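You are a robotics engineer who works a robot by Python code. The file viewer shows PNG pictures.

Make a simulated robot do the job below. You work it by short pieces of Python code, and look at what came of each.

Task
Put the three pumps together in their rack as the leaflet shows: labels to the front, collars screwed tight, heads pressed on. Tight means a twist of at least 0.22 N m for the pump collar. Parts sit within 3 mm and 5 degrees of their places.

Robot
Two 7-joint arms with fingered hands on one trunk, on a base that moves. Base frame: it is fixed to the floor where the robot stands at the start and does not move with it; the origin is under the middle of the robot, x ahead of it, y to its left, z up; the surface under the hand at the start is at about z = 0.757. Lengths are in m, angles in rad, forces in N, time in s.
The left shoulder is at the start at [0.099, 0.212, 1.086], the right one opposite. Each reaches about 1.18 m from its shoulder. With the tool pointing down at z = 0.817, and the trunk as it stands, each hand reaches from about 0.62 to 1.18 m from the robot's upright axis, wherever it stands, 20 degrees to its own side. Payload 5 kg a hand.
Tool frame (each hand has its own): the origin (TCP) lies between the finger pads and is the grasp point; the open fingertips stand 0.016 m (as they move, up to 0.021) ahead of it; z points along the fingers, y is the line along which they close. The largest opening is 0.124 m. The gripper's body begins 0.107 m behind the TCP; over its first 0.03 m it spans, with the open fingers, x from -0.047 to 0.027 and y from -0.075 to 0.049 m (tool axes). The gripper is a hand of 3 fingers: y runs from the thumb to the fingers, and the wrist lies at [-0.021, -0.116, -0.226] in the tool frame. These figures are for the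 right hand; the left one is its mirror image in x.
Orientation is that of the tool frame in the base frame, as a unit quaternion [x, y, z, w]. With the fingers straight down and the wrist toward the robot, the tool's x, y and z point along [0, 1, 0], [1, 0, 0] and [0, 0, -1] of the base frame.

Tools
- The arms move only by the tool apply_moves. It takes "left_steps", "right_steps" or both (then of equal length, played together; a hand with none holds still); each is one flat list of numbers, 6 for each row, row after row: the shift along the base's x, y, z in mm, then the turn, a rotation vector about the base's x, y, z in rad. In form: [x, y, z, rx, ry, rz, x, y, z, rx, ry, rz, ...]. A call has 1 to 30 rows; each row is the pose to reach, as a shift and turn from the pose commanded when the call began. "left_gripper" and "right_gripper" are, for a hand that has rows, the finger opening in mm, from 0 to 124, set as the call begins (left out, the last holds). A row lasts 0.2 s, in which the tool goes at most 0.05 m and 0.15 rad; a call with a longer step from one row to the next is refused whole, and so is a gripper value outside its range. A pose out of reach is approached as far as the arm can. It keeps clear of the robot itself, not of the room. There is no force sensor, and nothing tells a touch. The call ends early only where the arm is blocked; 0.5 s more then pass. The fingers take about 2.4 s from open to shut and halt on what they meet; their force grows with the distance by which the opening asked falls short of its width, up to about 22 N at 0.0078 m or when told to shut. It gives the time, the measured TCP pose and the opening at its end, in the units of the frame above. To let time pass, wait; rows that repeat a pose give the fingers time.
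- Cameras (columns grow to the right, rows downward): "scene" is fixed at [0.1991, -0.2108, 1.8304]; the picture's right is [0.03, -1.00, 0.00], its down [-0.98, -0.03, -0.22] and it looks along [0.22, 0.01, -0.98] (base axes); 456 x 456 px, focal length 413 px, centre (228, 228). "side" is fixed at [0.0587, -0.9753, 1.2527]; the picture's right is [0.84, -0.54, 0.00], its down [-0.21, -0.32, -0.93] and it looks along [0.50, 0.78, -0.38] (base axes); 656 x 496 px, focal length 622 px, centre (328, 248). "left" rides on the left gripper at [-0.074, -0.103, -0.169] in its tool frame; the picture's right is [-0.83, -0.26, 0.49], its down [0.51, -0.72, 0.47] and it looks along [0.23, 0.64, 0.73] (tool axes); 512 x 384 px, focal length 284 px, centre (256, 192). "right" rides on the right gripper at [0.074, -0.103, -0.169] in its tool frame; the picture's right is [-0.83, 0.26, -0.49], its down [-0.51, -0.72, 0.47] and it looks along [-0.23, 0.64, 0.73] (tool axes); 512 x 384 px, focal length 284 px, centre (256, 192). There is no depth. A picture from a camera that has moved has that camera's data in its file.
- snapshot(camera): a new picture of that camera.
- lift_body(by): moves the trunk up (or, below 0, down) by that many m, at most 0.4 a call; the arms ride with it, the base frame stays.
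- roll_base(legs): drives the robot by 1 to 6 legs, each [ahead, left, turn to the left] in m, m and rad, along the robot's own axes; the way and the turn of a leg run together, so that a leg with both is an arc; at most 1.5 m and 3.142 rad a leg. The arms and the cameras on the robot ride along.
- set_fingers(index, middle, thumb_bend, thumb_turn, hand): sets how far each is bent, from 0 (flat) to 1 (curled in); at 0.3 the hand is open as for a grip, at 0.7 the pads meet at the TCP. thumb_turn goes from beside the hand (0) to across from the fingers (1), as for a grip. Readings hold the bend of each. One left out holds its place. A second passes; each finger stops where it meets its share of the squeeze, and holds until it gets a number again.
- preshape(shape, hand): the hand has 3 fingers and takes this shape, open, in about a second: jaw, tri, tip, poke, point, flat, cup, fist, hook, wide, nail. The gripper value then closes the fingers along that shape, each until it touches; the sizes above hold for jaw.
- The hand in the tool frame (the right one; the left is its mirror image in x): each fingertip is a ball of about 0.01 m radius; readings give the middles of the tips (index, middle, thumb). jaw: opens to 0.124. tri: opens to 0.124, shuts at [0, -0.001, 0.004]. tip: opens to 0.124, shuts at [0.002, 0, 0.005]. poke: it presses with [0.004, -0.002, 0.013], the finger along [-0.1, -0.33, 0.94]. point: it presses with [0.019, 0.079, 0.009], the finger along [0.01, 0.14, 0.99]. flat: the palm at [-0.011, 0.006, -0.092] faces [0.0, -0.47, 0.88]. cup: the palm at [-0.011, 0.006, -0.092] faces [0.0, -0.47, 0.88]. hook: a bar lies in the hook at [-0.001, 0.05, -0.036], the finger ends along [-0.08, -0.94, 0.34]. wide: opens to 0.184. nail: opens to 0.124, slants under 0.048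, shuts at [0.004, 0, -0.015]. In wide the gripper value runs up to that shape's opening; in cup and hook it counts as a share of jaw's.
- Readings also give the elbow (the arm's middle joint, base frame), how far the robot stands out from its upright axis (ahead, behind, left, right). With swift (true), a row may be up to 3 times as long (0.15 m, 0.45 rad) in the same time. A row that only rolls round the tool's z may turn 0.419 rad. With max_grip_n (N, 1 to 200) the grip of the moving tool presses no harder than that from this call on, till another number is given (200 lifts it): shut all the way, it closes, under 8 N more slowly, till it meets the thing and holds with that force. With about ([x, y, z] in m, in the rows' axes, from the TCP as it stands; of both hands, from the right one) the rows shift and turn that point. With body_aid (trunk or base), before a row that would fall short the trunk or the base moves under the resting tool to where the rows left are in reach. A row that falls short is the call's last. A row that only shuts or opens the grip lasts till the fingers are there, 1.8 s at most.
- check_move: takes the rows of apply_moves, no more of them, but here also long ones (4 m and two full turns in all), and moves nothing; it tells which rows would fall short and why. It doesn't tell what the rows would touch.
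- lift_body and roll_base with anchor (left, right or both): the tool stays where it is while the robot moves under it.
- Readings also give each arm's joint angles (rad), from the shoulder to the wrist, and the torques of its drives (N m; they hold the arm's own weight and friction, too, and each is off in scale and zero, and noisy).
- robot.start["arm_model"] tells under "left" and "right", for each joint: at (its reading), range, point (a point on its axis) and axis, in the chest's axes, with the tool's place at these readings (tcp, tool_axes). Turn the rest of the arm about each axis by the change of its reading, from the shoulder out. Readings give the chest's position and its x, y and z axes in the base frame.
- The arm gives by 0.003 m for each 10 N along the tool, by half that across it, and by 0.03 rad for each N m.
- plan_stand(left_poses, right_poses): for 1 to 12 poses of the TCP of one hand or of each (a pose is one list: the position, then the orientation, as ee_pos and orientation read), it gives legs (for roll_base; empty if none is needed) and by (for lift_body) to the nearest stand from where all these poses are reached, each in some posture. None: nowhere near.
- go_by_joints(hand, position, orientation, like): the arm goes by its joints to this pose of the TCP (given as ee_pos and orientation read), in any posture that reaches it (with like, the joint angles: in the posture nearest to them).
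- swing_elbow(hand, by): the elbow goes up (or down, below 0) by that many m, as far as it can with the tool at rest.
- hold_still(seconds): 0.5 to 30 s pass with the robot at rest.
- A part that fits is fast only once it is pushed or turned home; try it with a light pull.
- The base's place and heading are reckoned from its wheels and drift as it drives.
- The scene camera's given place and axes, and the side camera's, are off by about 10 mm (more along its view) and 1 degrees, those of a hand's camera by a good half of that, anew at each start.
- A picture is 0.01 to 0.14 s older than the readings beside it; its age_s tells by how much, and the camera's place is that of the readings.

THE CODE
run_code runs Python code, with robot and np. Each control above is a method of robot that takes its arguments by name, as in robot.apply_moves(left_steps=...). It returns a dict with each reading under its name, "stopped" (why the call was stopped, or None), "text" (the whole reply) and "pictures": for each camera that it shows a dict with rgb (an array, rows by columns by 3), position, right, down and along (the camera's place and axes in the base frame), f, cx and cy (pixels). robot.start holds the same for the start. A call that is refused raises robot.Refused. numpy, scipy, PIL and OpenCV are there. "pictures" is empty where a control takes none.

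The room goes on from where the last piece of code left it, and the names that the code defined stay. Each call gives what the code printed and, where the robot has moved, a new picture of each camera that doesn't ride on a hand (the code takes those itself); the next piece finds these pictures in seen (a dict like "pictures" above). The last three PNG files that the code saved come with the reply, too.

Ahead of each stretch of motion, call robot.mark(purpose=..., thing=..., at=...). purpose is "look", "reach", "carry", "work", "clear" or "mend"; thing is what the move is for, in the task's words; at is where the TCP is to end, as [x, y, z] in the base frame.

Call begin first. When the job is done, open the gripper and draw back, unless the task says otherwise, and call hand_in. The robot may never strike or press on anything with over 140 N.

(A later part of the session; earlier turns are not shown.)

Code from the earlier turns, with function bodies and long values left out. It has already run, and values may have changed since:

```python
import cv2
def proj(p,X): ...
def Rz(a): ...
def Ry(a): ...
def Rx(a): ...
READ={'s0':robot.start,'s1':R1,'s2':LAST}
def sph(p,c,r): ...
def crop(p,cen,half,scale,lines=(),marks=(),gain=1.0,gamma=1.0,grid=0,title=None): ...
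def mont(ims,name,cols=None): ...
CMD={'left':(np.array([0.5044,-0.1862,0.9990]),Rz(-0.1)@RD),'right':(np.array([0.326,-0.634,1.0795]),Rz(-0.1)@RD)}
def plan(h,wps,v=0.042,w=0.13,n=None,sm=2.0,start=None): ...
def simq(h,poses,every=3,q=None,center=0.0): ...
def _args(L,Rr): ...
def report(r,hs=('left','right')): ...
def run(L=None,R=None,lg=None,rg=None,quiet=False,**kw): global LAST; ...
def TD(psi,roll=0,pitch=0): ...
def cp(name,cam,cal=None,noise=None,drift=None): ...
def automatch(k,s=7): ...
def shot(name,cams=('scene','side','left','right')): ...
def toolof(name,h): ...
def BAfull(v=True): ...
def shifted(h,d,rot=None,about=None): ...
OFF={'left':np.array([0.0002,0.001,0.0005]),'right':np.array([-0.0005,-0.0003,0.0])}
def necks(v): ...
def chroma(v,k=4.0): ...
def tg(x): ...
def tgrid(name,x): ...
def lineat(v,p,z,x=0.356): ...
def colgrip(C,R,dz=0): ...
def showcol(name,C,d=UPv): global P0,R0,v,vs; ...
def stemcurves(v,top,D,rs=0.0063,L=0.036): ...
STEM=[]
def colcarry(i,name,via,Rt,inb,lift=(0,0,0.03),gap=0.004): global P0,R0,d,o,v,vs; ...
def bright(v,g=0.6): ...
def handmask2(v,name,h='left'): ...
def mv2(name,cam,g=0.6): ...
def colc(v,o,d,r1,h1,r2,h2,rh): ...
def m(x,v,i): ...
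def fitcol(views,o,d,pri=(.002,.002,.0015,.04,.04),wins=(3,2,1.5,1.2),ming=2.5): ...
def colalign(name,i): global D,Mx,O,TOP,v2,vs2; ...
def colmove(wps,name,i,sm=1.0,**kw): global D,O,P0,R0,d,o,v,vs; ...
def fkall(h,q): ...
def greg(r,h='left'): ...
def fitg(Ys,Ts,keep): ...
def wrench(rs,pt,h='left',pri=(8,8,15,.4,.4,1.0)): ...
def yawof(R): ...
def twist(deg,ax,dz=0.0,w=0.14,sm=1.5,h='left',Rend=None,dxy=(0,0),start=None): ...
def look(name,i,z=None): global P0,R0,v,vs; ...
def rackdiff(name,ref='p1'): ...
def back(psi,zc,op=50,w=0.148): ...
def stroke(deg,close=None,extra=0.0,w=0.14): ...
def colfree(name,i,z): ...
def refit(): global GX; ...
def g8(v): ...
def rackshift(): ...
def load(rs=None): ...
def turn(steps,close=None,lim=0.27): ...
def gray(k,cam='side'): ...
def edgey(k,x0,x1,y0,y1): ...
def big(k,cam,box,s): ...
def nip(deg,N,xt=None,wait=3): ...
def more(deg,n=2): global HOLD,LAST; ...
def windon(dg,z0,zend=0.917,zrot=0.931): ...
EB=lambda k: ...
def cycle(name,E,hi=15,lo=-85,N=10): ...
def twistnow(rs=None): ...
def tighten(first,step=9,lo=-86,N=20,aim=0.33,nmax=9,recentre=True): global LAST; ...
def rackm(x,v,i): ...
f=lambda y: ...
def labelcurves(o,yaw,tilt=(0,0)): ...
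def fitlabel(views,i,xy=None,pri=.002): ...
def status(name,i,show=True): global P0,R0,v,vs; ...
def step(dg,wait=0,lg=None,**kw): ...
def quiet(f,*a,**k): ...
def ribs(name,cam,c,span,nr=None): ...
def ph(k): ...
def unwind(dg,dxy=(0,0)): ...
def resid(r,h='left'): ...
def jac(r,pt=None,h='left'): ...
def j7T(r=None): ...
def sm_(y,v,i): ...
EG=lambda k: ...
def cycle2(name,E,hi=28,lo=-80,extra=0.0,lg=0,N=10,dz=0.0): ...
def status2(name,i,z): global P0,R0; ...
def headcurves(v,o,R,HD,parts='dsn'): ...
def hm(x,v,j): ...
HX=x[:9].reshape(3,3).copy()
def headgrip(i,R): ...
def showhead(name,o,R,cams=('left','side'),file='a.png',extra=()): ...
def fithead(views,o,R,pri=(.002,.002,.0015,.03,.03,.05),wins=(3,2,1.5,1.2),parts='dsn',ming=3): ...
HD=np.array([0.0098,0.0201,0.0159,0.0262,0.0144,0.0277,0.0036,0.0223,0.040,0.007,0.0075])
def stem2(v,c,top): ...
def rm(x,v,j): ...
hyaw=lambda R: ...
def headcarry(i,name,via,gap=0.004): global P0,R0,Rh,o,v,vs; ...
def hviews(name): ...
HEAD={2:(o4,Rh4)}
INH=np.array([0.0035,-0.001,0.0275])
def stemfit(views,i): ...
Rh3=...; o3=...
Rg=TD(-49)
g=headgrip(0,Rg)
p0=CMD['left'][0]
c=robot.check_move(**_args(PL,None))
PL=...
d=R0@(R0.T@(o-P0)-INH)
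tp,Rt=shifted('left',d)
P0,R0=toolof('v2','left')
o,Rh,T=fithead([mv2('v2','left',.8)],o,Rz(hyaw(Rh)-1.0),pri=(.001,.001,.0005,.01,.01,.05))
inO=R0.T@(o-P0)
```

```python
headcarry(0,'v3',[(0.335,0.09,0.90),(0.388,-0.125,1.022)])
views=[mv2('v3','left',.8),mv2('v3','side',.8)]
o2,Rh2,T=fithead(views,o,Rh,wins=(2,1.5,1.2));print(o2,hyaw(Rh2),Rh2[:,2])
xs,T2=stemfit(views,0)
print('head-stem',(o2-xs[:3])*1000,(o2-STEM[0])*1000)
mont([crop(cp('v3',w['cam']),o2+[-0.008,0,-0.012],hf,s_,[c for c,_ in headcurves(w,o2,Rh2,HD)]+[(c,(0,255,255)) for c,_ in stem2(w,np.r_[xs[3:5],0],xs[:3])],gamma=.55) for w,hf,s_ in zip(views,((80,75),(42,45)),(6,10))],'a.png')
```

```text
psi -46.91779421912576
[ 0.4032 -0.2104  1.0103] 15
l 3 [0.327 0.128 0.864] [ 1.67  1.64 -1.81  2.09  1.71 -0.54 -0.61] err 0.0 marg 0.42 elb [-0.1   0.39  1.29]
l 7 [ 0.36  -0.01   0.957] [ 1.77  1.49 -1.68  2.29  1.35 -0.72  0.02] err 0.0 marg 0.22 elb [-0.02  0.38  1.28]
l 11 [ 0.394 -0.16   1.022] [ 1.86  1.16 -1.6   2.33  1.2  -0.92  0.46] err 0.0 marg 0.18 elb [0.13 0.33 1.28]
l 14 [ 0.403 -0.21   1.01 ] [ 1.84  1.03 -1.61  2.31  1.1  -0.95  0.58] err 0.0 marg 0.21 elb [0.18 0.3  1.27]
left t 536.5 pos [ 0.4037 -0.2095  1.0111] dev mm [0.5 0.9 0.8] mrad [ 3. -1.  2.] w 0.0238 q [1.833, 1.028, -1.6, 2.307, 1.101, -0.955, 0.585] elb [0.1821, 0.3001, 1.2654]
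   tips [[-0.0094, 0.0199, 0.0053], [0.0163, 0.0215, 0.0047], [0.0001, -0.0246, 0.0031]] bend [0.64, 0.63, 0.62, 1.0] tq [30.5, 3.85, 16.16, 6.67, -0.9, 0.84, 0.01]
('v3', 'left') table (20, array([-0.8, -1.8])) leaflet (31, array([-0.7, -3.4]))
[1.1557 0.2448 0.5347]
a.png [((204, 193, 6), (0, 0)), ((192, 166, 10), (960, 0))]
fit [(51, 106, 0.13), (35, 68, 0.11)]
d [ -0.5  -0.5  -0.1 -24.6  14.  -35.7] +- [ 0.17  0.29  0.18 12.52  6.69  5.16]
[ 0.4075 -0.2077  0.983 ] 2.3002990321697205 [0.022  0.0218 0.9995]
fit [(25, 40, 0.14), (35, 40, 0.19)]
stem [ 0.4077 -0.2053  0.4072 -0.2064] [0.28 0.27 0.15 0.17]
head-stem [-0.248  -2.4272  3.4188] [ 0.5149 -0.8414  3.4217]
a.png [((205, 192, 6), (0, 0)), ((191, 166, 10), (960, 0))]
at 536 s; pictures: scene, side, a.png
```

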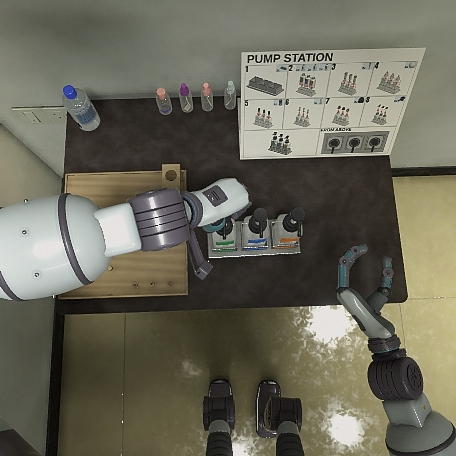

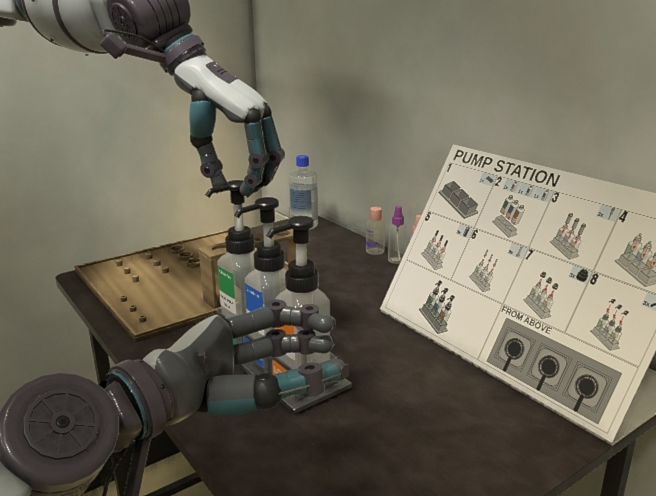

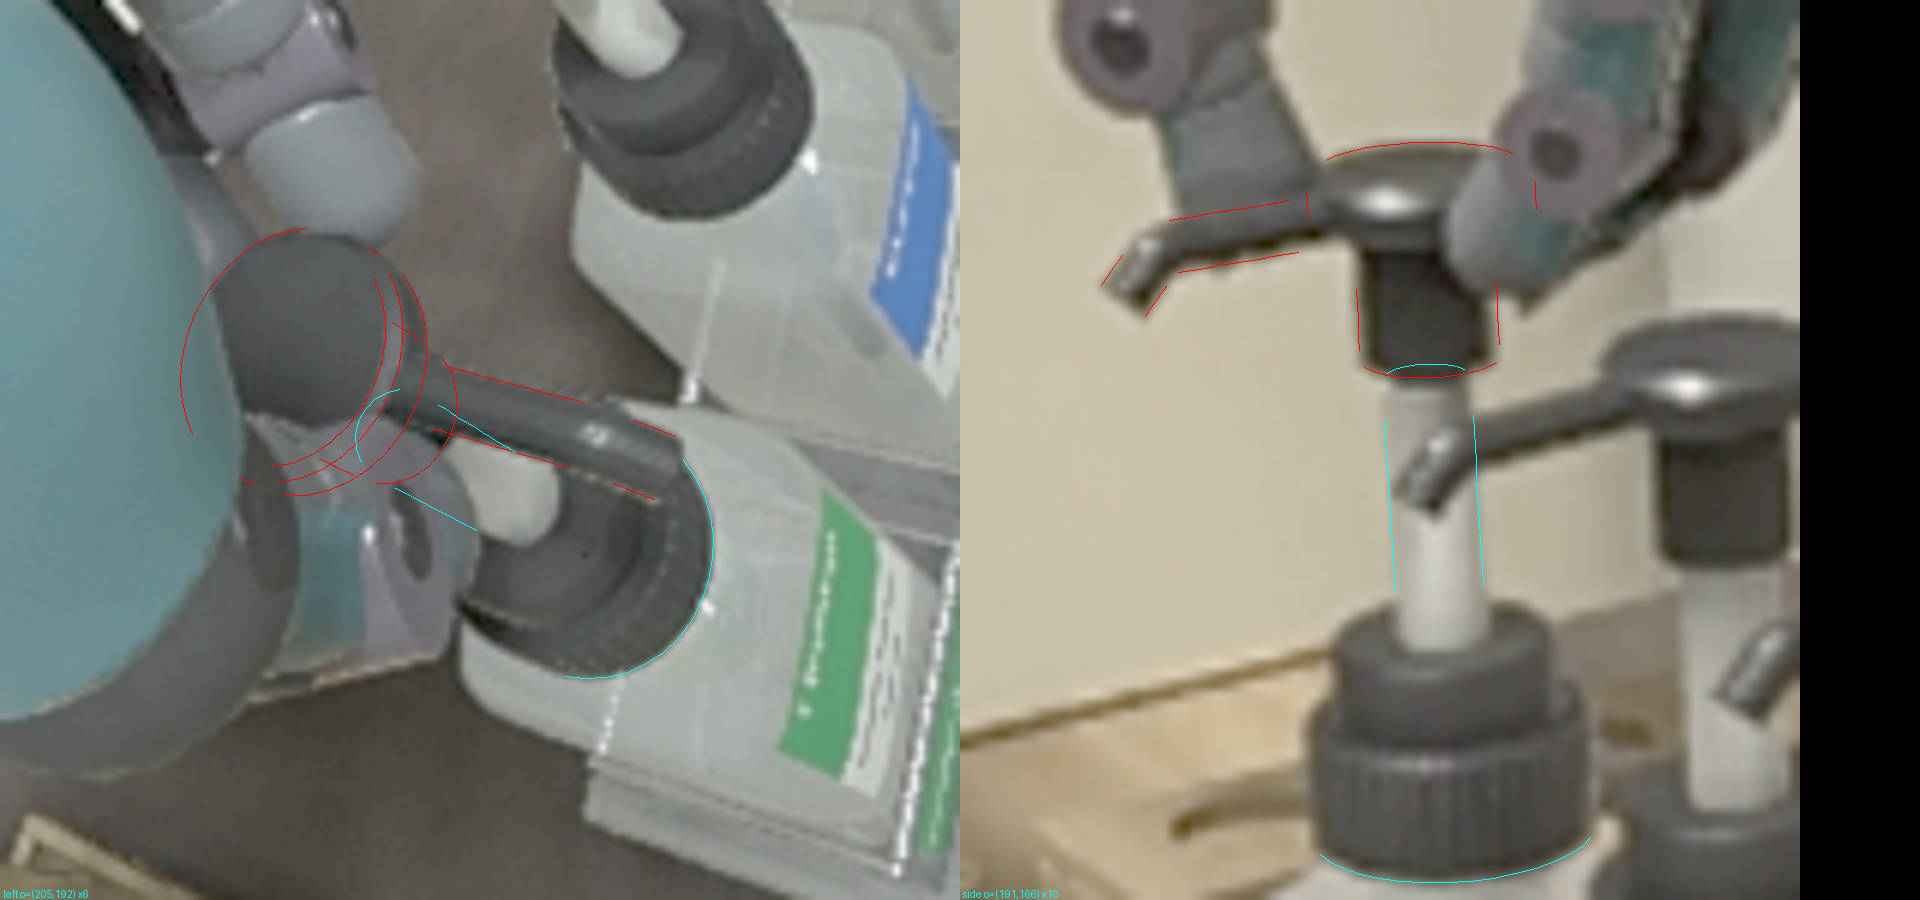

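```python
print('before',load()[0])
rot=Rz(2.3)@Ry(-0.7)@Rx(0.7)
p1,Rt=shifted('left',[0.0001,0.0013,-0.0012],rot,o2);tp=p1+[0,0,-0.0078]
PL=plan('left',[(p1,Rt,0.0015),(tp,Rt,0.0025)],sm=1)
robot.mark(purpose='work',thing='pump head',at=[float(x) for x in tp])
inO=R0.T@(o2-P0);inR=R0.T@Rh2
r=run(L=PL)
print(load()[0])
shot('v4',('scene','side','left'));automatch(('v4','left'));BAfull(None)
P0,R0=toolof('v4','left');print((P0-CMD['left'][0])*1000)
o=P0+R0@inO;Rh=R0@inR;print(o)
o2,Rh2,T=fithead([mv2('v4','left',.8),mv2('v4','side',.8)],o,Rh,wins=(2,1.5,1.2));print(o2,hyaw(Rh2),Rh2[:,2])
showhead('v4',o2,Rh2)
```

```text
before [-0.6424  0.6721  0.7576 -0.1644 -0.2116  0.1318]
left t 538.1 pos [ 0.4024 -0.2108  1.0035] dev mm [-0.7 -1.2  2.3] mrad [-2.  1. -4.] w 0.0237 q [1.822, 1.025, -1.618, 2.318, 1.037, -0.965, 0.648] elb [0.1839, 0.3027, 1.2644]
   tips [[-0.0094, 0.0199, 0.0053], [0.0163, 0.0215, 0.0047], [0.0001, -0.0246, 0.0031]] bend [0.64, 0.63, 0.62, 1.0] tq [29.28, 3.68, 14.15, 6.5, -0.7, 0.48, -0.03]
[ 0.0402  0.2726 -2.216  -0.0799  0.0844  0.0033]
('v4', 'left') table (19, array([ 1.1, -1.4])) leaflet (33, array([ 1.7, -3.5]))
[ 0.2086 -0.1499  1.2951]
[ 0.4066 -0.207   0.9747]
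fit [(47, 106, 0.13), (36, 68, 0.13)]
d [ 0.2 -0.1  0.3 -2.4 -7.9 -7. ] +- [ 0.18  0.34  0.19 14.8   6.86  5.89]
[ 0.4068 -0.2071  0.9751] 3.9166233713471117 [0.004  0.0167 0.9999]
a.png [((194, 193, 6), (0, 0)), ((189, 166, 12), (960, 0))]
at 538 s; pictures: scene, side, a.png
```

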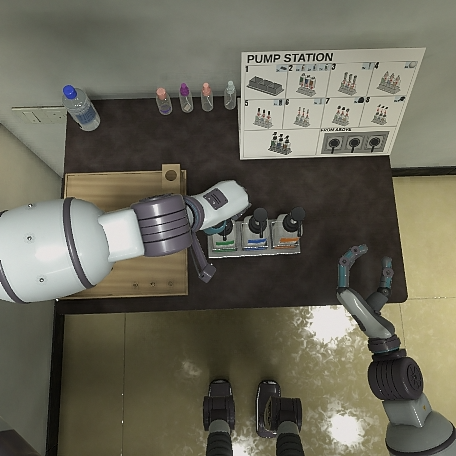

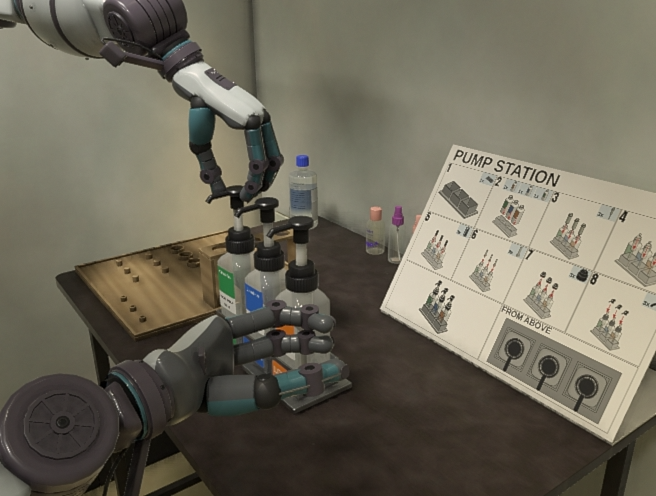

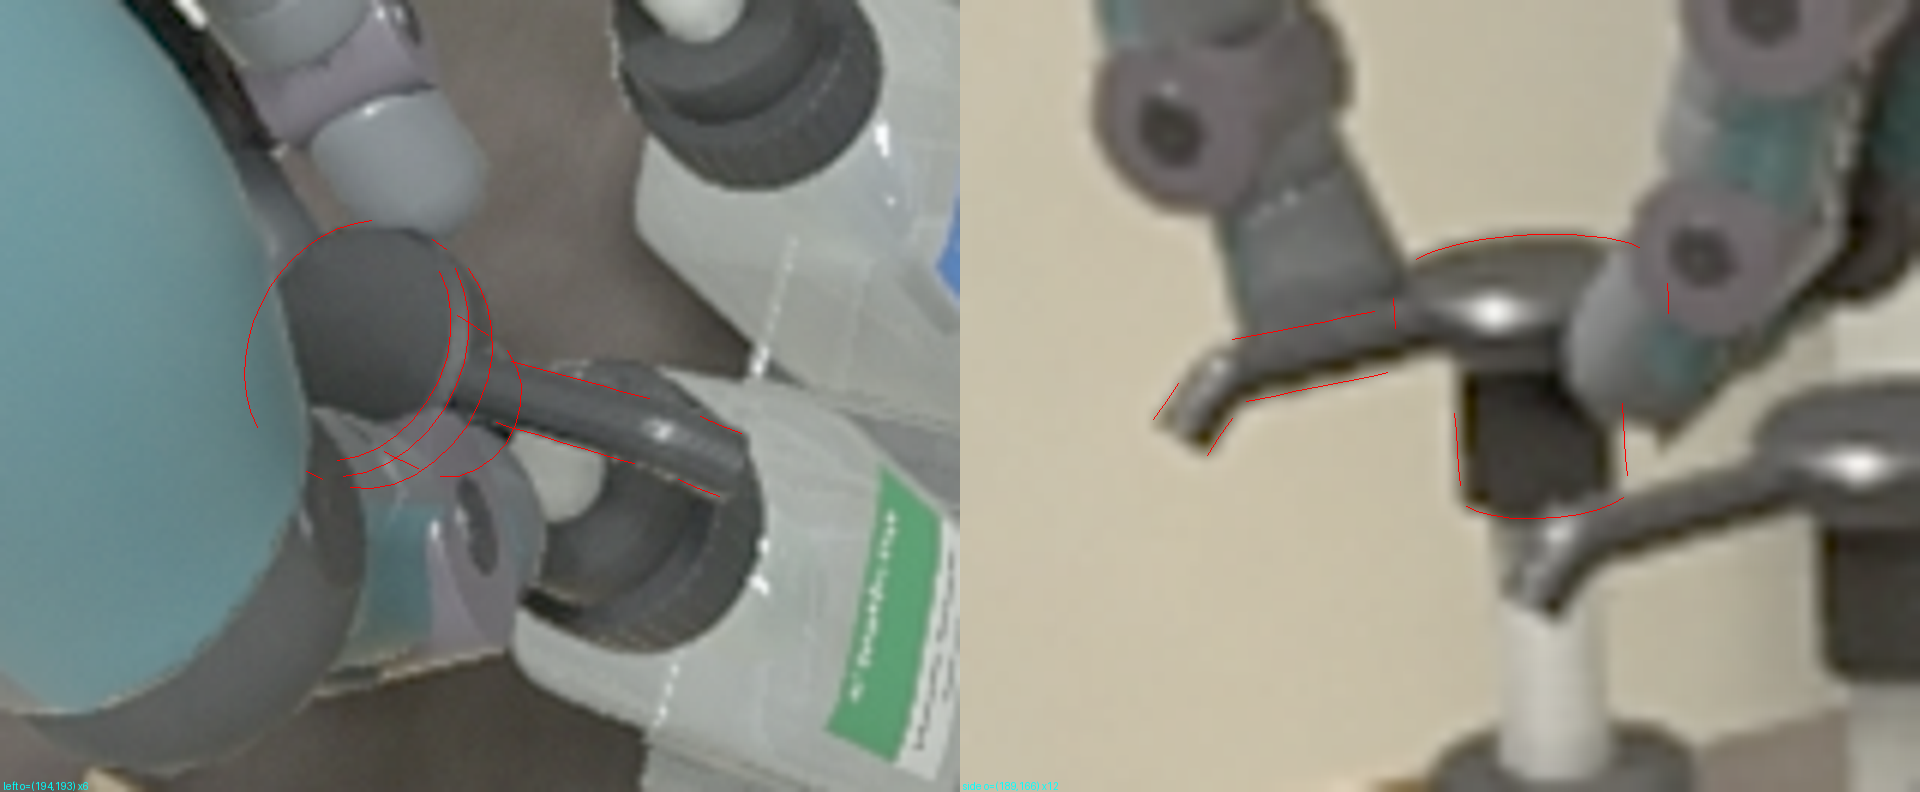

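```python
POKE=np.array([-0.004,-0.002,0.013])
Rt=TD(yawof(CMD['left'][1]));top=np.r_[0.4072,-0.2066,1.004]
tp=top+[0,0,0.016]-Rt@POKE-OFF['left']
robot.mark(purpose='clear',thing='pump head',at=[float(x) for x in tp])
r=run(L=[CMD['left']]*2,lg=32)
shot('v5',('side','left'));automatch(('v5','left'));BAfull(None)
o3,Rh3,T=fithead([mv2('v5','left',.8),mv2('v5','side',.8)],o2,Rz(3.8),wins=(3,2,1.5,1.2));print(o3,hyaw(Rh3),Rh3[:,2])
showhead('v5',o3,Rh3,file='b.png')
assert o3[2]<0.9775 and Rh3[2,2]>0.997
p0=CMD['left'][0]
r=run(L=plan('left',[(p0+[0,0,0.022],None,0.012),(tp,Rt,0.008)],sm=1))
robot.mark(purpose='reach',thing='pump head',at=[float(x) for x in tp-[0,0,0.016]])
r=robot.preshape(shape='poke',hand='left');LAST=r;report(r,['left'])
shot('v6',('scene','side','left'));automatch(('v6','left'));BAfull(None)
P0,R0=toolof('v6','left');print((P0-CMD['left'][0])*1000)
ti=np.array(READ['v6']['left_fingertips'])
mont([crop(cp('v6',c_),o3+[0,0,0.04],hf,s_,[c for c,_ in headcurves(cp('v6',c_),o3,Rh3,HD)]+[(sph(cp('v6',c_),P0+R0@t,0.01),(0,255,255)) for t in ti],gamma=.55) for c_,hf,s_ in (('left',(96,90),5),('side',(48,45),10))],'a.png')
```

```text
left t 539.5 pos [ 0.4025 -0.21    1.0023] dev mm [-0.6 -0.4  1.1] mrad [-3.  3. -4.] w 0.0315 q [1.82, 1.025, -1.62, 2.318, 1.037, -0.965, 0.648] elb [0.1824, 0.2986, 1.2647]
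   tips [[-0.01, 0.0248, 0.0047], [0.0157, 0.0258, 0.005], [0.0017, -0.0266, 0.0041]] bend [0.6, 0.6, 0.6, 1.0] tq [31.06, 3.75, 15.52, 6.87, -0.96, 0.63, -0.04]
('v5', 'left') table (18, array([ 1. , -1.4])) leaflet (33, array([ 1.7, -3.9]))
fit [(58, 106, 0.16), (38, 68, 0.13)]
d [  0.2  -0.1  -0.1 -10.6   5.5  -3.1] +- [ 0.17  0.3   0.18 13.07  6.33  5.01]
[ 0.4069 -0.2072  0.975 ] 3.6202820557548336 [0.0055 0.0106 0.9999]
b.png [((193, 192, 6), (0, 0)), ((190, 166, 12), (960, 0))]
left t 540.9 pos [ 0.4117 -0.2045  1.034 ] dev mm [0.5 1.4 2. ] mrad [2. 1. 5.] w 0.0315 q [1.861, 1.033, -1.581, 2.304, 1.129, -0.984, 0.613] elb [0.1822, 0.299, 1.274]
   tips [[-0.0087, 0.0262, 0.0045], [0.0157, 0.0258, 0.005], [-0.0003, -0.0272, 0.0041]] bend [0.6, 0.6, 0.6, 1.0] tq [30.96, 2.51, 16.09, 4.95, -0.9, 0.74, 0.03]
left t 542.5 pos [ 0.4112 -0.2045  1.0337] dev mm [-0.   1.4  1.7] mrad [2. 1. 5.] w 0.0 q [1.859, 1.033, -1.581, 2.304, 1.129, -0.984, 0.613] elb [0.1812, 0.3055, 1.276]
   tips [[-0.0039, 0.0049, 0.0054], [0.0128, -0.0042, -0.0511], [-0.016, -0.0033, -0.044]] bend [0.69, 0.9, 1.0, 0.91] tq [30.73, 2.61, 16.03, 5.62, -0.71, 0.69, -0.03]
('v6', 'left') table (19, array([-0.6, -1.3])) leaflet (36, array([ 0.4, -3.3]))
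[1.4095 0.7476 0.7612]
a.png [((180, 164, 5), (0, 0)), ((188, 135, 10), (960, 0))]
at 542 s; pictures: scene, side, b.png, a.png
```

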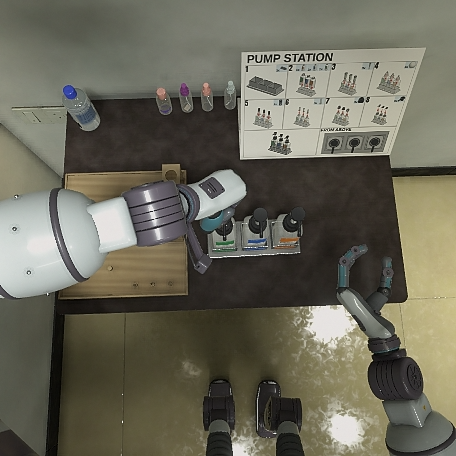

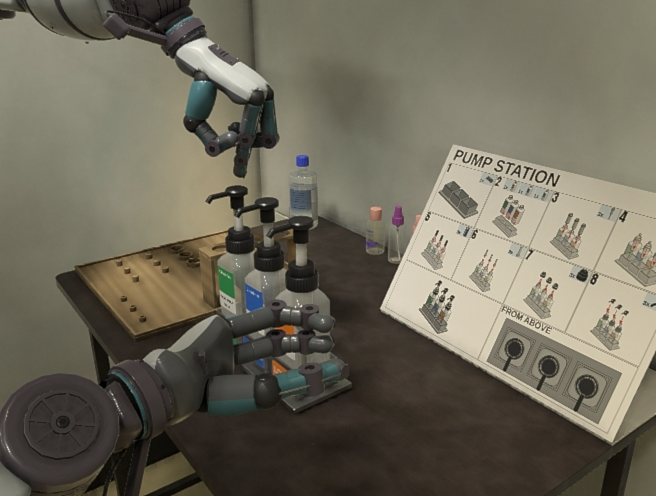

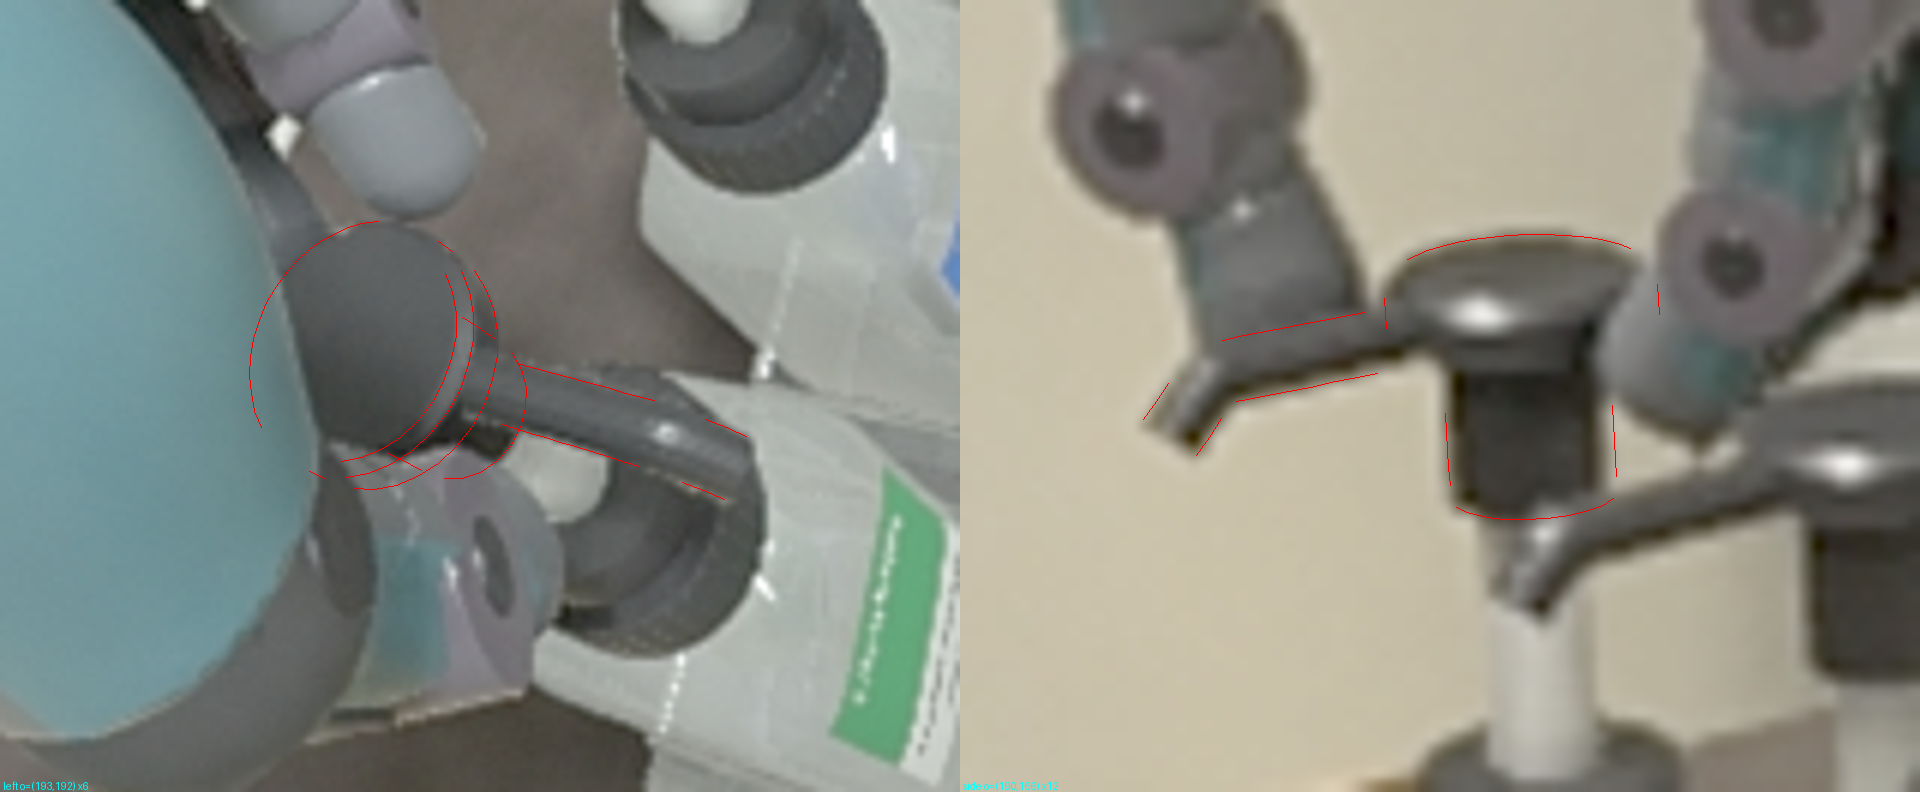

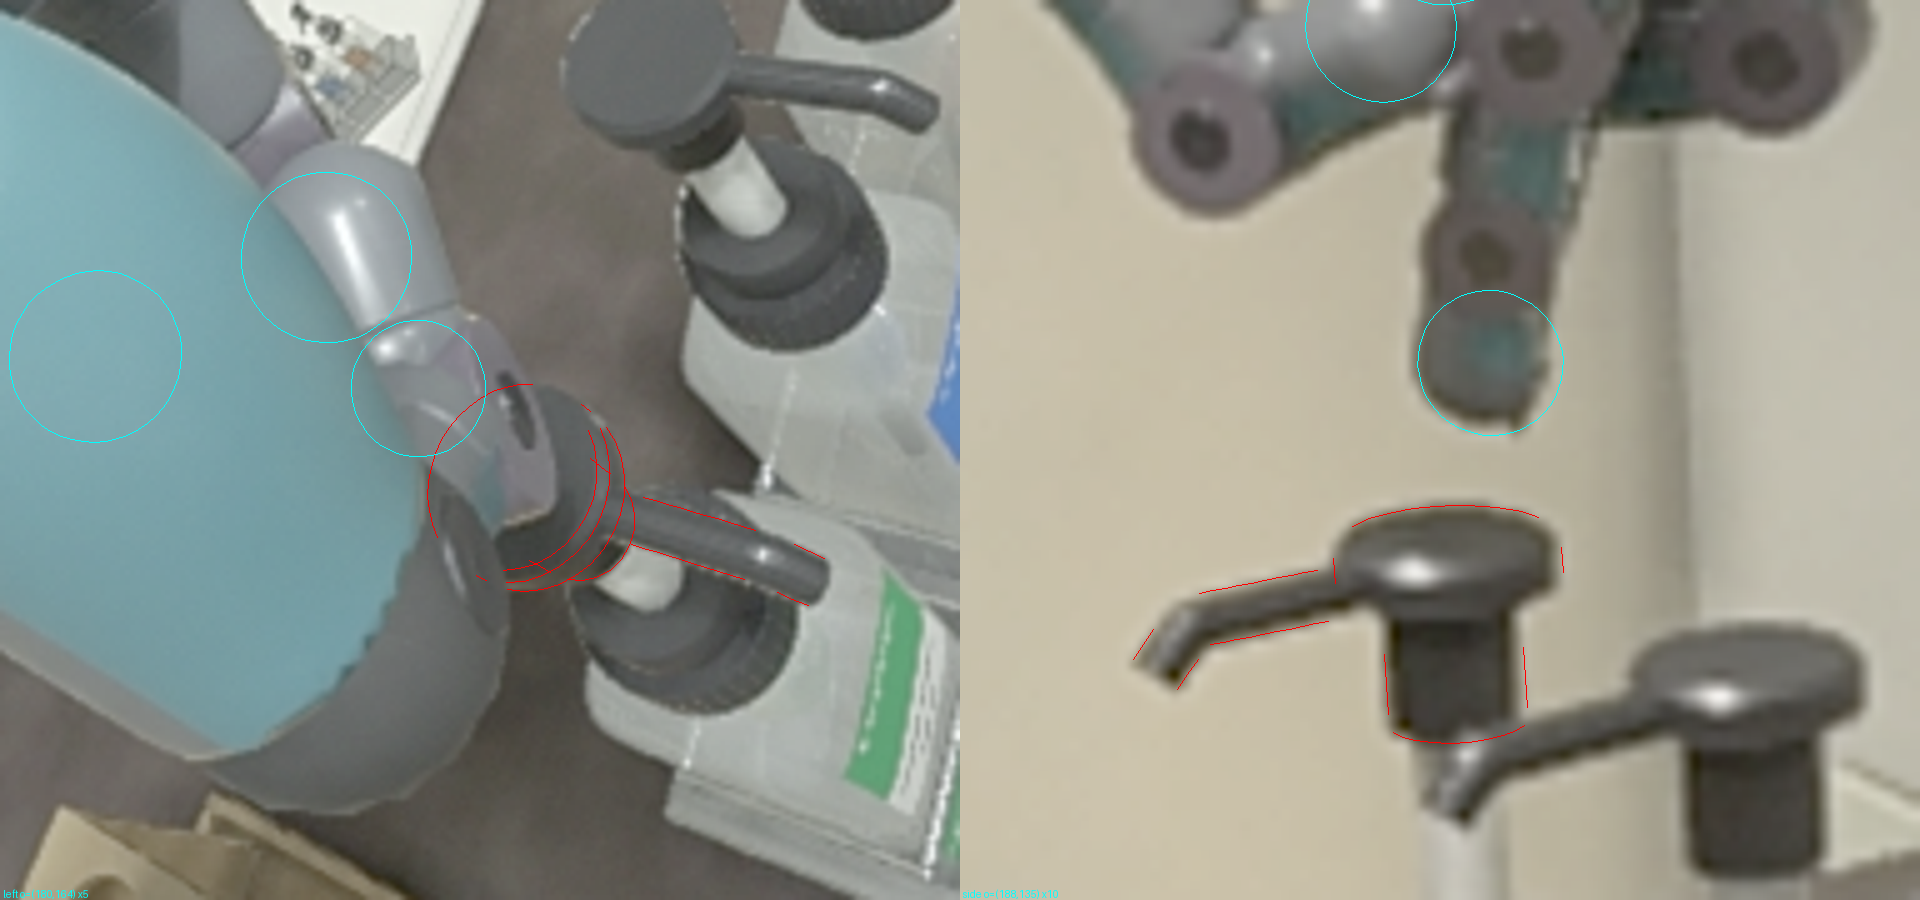

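```python
HEAD[0]=(o3,Rh3)
TIP=np.array([-0.0039,0.0055,0.0145]);inO=TIP+[0,0,0.012]
F0=load()[0];print('free',F0)
top=o3+Rh3[:,2]*0.0277;print(top,P0+R0@TIP)
d=top-(P0+R0@TIP)
p1,Rt=shifted('left',d+[0,0,0.004]);tp=p1+[0,0,-0.016]
robot.mark(purpose='work',thing='pump head',at=[float(x) for x in tp-[0,0,0.015]])
r=run(L=plan('left',[(p1,Rt,0.006),(tp,Rt,0.004)],sm=1))
def presslook(name,i,z=None,file='a.png'):
    global P0,R0
    print('load',np.round(load()[0],2))
    shot(name,('scene','side','left'));automatch((name,'left'));BAfull(None)
    P0,R0=toolof(name,'left');ti=np.array(READ[name]['left_fingertips']);tipz=(P0+R0@ti[0])-[0,0,0.0092];print('tip bottom',tipz)
    g=np.r_[HEAD[i][0][:2],z or tipz[2]-0.0277]
    vl=mv2(name,'left',.8);vs_=bright(cp(name,'side'),.8);vs_['mask']=np.ones(vs_['rgb'].shape[:2],bool)
    M=np.zeros(vs_['mask'].shape,np.uint8);cv2.fillConvexPoly(M,cv2.convexHull(np.vstack([proj(vs_,sph(vs_,P0+R0@(ti[0]+dd),0.0115)) for dd in([0,0,0],[0,0.008,-0.025])]).astype(np.int32)),1);vs_['mask']=M==0
    M=np.zeros(vl['mask'].shape,np.uint8);cv2.fillPoly(M,[np.array([(150,150),(262,180),(276,225),(294,240),(294,268),(284,272),(282,305),(150,330)],np.int32)],1);vl['mask']=M==0
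    oo,RR,T=fithead([vl,vs_],g,Rz(hyaw(HEAD[i][1])),pri=(.002,.002,.002,.02,.02,.05),wins=(3,2,1.5,1.2));print('head',oo,hyaw(RR),RR[:,2])
    mont([crop(cp(name,c_),oo+[-0.005,0,0.015],hf,s_,[c for c,_ in headcurves(cp(name,c_),oo,RR,HD)]+[(sph(cp(name,c_),P0+R0@ti[0],0.01),(0,255,255))],gamma=.55) for c_,hf,s_ in (('left',(80,75),6),('side',(48,45),10))],file)
    return oo,RR
oo,RR=presslook('w1',0)
```

```text
free [ 0.3121 -0.2322  0.7488  0.1637  0.2618 -0.0201]
[ 0.4071 -0.2069  1.0027] [ 0.4139 -0.2117  1.0183]
left t 544.6 pos [ 0.4041 -0.2027  1.0138] dev mm [-0.4 -1.6  9.4] mrad [-7. -5.  3.] w 0.0 q [1.833, 1.047, -1.609, 2.314, 1.079, -0.949, 0.625] elb [0.1732, 0.3059, 1.2717]
   tips [[-0.005, -0.0023, 0.0028], [0.0125, -0.0033, -0.057], [-0.0092, -0.0046, -0.049]] bend [0.72, 0.93, 1.0, 1.0] tq [21.94, 4.71, 6.37, 4.31, -0.48, -1.57, -0.51]
load [  1.05   2.31 -17.59  -0.25   0.05  -0.22]
('w1', 'left') table (19, array([ 0.8, -2. ])) leaflet (34, array([ 2. , -5.2]))
tip bottom [ 0.4002 -0.2037  0.9983]
fit [(19, 106, 0.42), (56, 68, 0.21)]
d [  2.1  -0.4  -2.3  12.8 -40.9  43.7] +- [ 0.23  0.58  0.23 16.05  9.17 11.73]
head [ 0.409  -0.2076  0.9683] 6.111467454306456 [-0.0406 -0.0137  0.9991]
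a.png [((198, 177, 6), (0, 0)), ((188, 157, 10), (960, 0))]
at 545 s; pictures: scene, side, a.png
```

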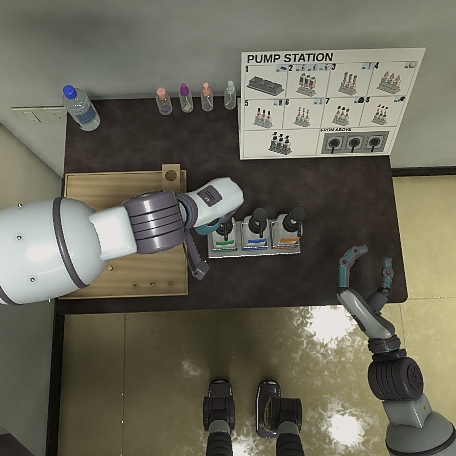

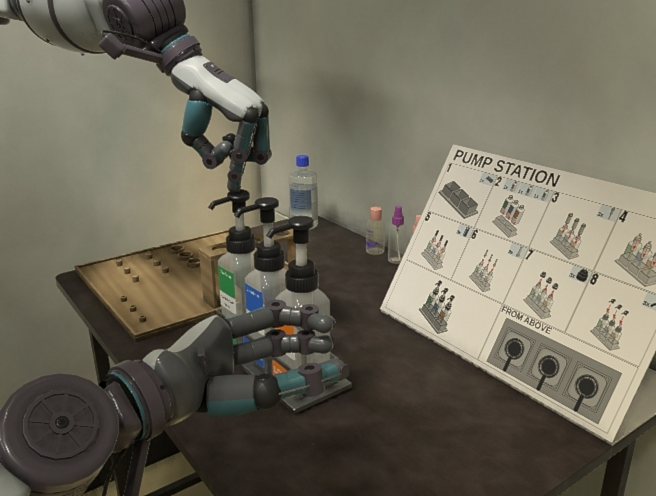

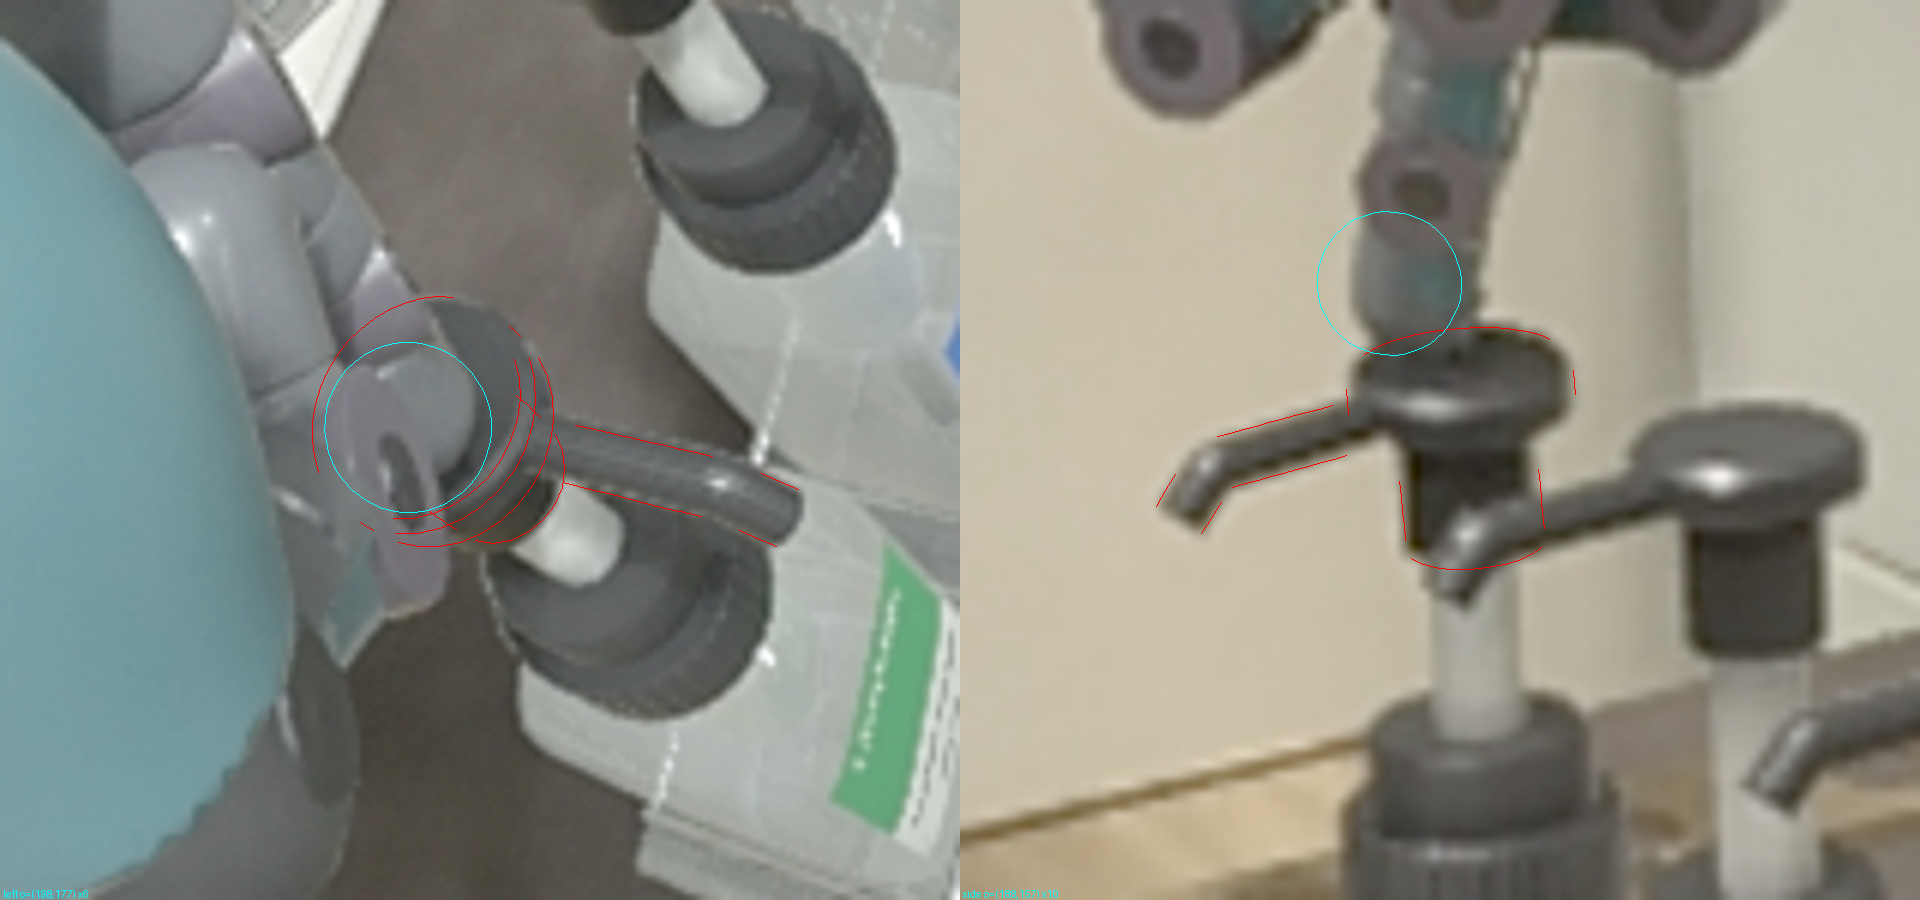

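```python
TIP=np.array([-0.0045,0.000,0.0130]);inO=TIP+[0,0,0.012]
Rt=CMD['left'][1];top=np.r_[0.4071,-0.2069,1.0]
tp=top+[0,0,0.002]-Rt@TIP-OFF['left'];print(tp,CMD['left'][0])
p1=np.r_[CMD['left'][0][:2],tp[2]-0.001]
r=run(L=plan('left',[(p1,Rt,0.005),(tp,Rt,0.004)],sm=1))
oo,RR=presslook('w2',0,z=0.970)
```

```text
[ 0.4101 -0.2044  1.014 ] [ 0.4045 -0.2011  1.0044]
left t 546.6 pos [ 0.4114 -0.2037  1.0155] dev mm [1.3 0.7 1.5] mrad [0. 0. 3.] w 0.0 q [1.836, 1.037, -1.604, 2.302, 1.091, -0.962, 0.62] elb [0.1761, 0.3036, 1.2742]
   tips [[-0.006, 0.0023, 0.0042], [0.0125, -0.0033, -0.057], [-0.0095, -0.004, -0.0508]] bend [0.71, 0.93, 1.0, 1.0] tq [30.47, 3.57, 15.42, 7.51, -0.85, 0.71, -0.06]
load [-2.31  0.53  0.41 -0.04 -0.49  0.2 ]
('w2', 'left') table (17, array([ 0.4, -1.3])) leaflet (38, array([ 2., -3.]))
tip bottom [ 0.4085 -0.2089  1.0018]
fit [(40, 106, 0.27), (59, 68, 0.16)]
d [  1.3   0.5  -1.8  29.1 -25.4  46.9] +- [ 0.14  0.24  0.17 11.52  6.36  5.58]
head [ 0.4082 -0.2067  0.9682] 6.288711538952772 [-0.0247 -0.0297  0.9993]
a.png [((207, 184, 6), (0, 0)), ((187, 157, 10), (960, 0))]
at 547 s; pictures: scene, side, a.png
```

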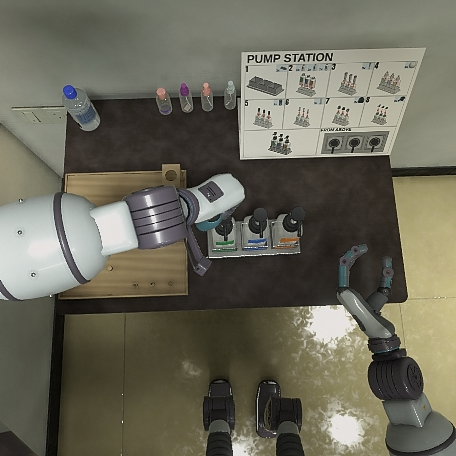

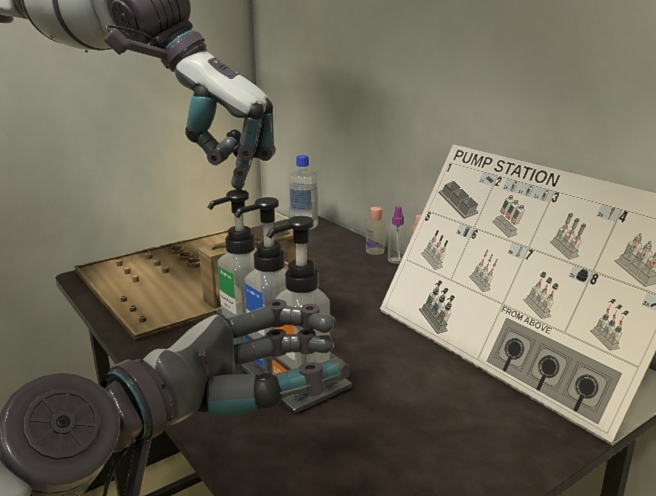

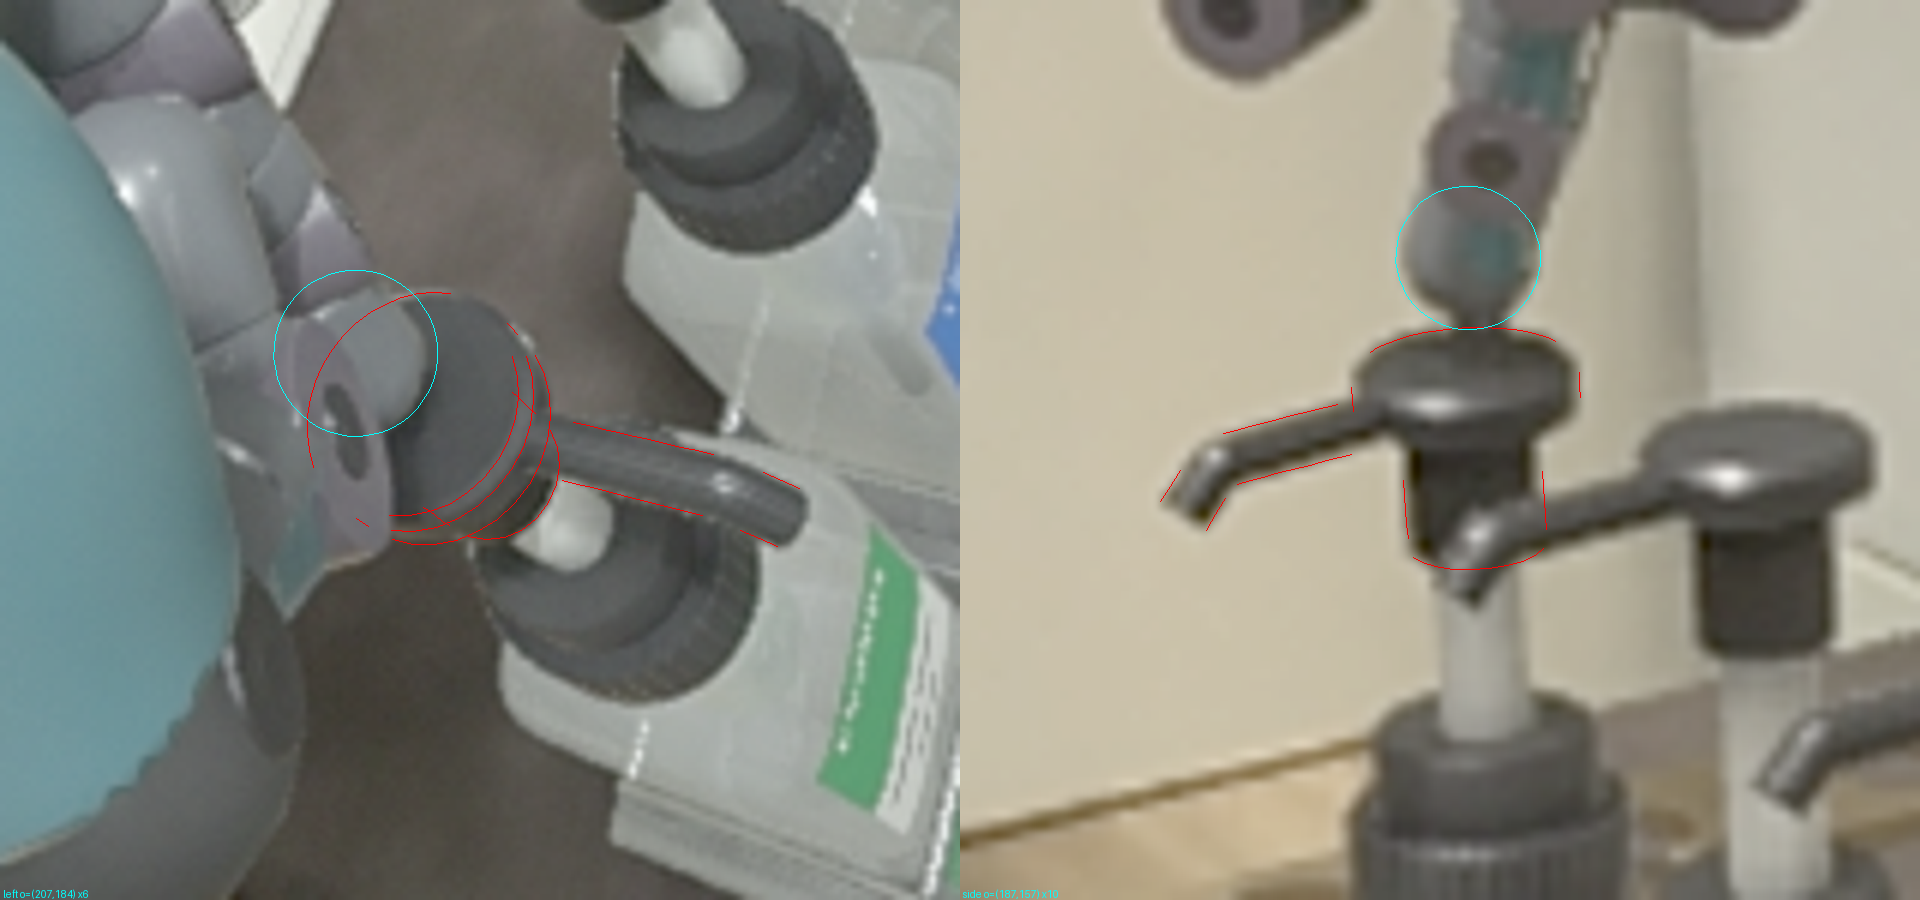

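```python
tp,Rt=shifted('left',[0.0005,0.0003,-0.021])
r=run(L=plan('left',[(tp,Rt,0.004)],sm=1))
oo,RR=presslook('w3',0)
```

```text
left t 548.5 pos [ 0.4111 -0.2066  1.0095] dev mm [ 0.5 -2.5 16.5] mrad [-11. -11.   1.] w 0.0 q [1.812, 1.035, -1.602, 2.293, 1.065, -0.939, 0.623] elb [0.1773, 0.3025, 1.2625]
   tips [[-0.0062, -0.0008, 0.0023], [0.0125, -0.0033, -0.057], [-0.0088, -0.0047, -0.05]] bend [0.71, 0.93, 1.0, 1.0] tq [13.33, 5.24, -2.06, 4.54, 0.55, -3.79, -0.75]
load [ -1.95   2.75 -33.32  -0.01   0.05  -0.11]
('w3', 'left') table (17, array([ 0.5, -0.6])) leaflet (35, array([ 2.5, -3.2]))
tip bottom [ 0.4075 -0.2105  0.9972]
fit [(35, 106, 0.39), (53, 68, 0.16)]
d [ -0.5  -0.2  -1.9  35.4 -20.7  44. ] +- [ 0.16  0.37  0.2  14.54  7.52  6.68]
head [ 0.4064 -0.2075  0.9676] 6.117895413270237 [-0.0199 -0.0358  0.9992]
a.png [((206, 187, 6), (0, 0)), ((186, 158, 10), (960, 0))]
at 549 s; pictures: scene, side, a.png
```

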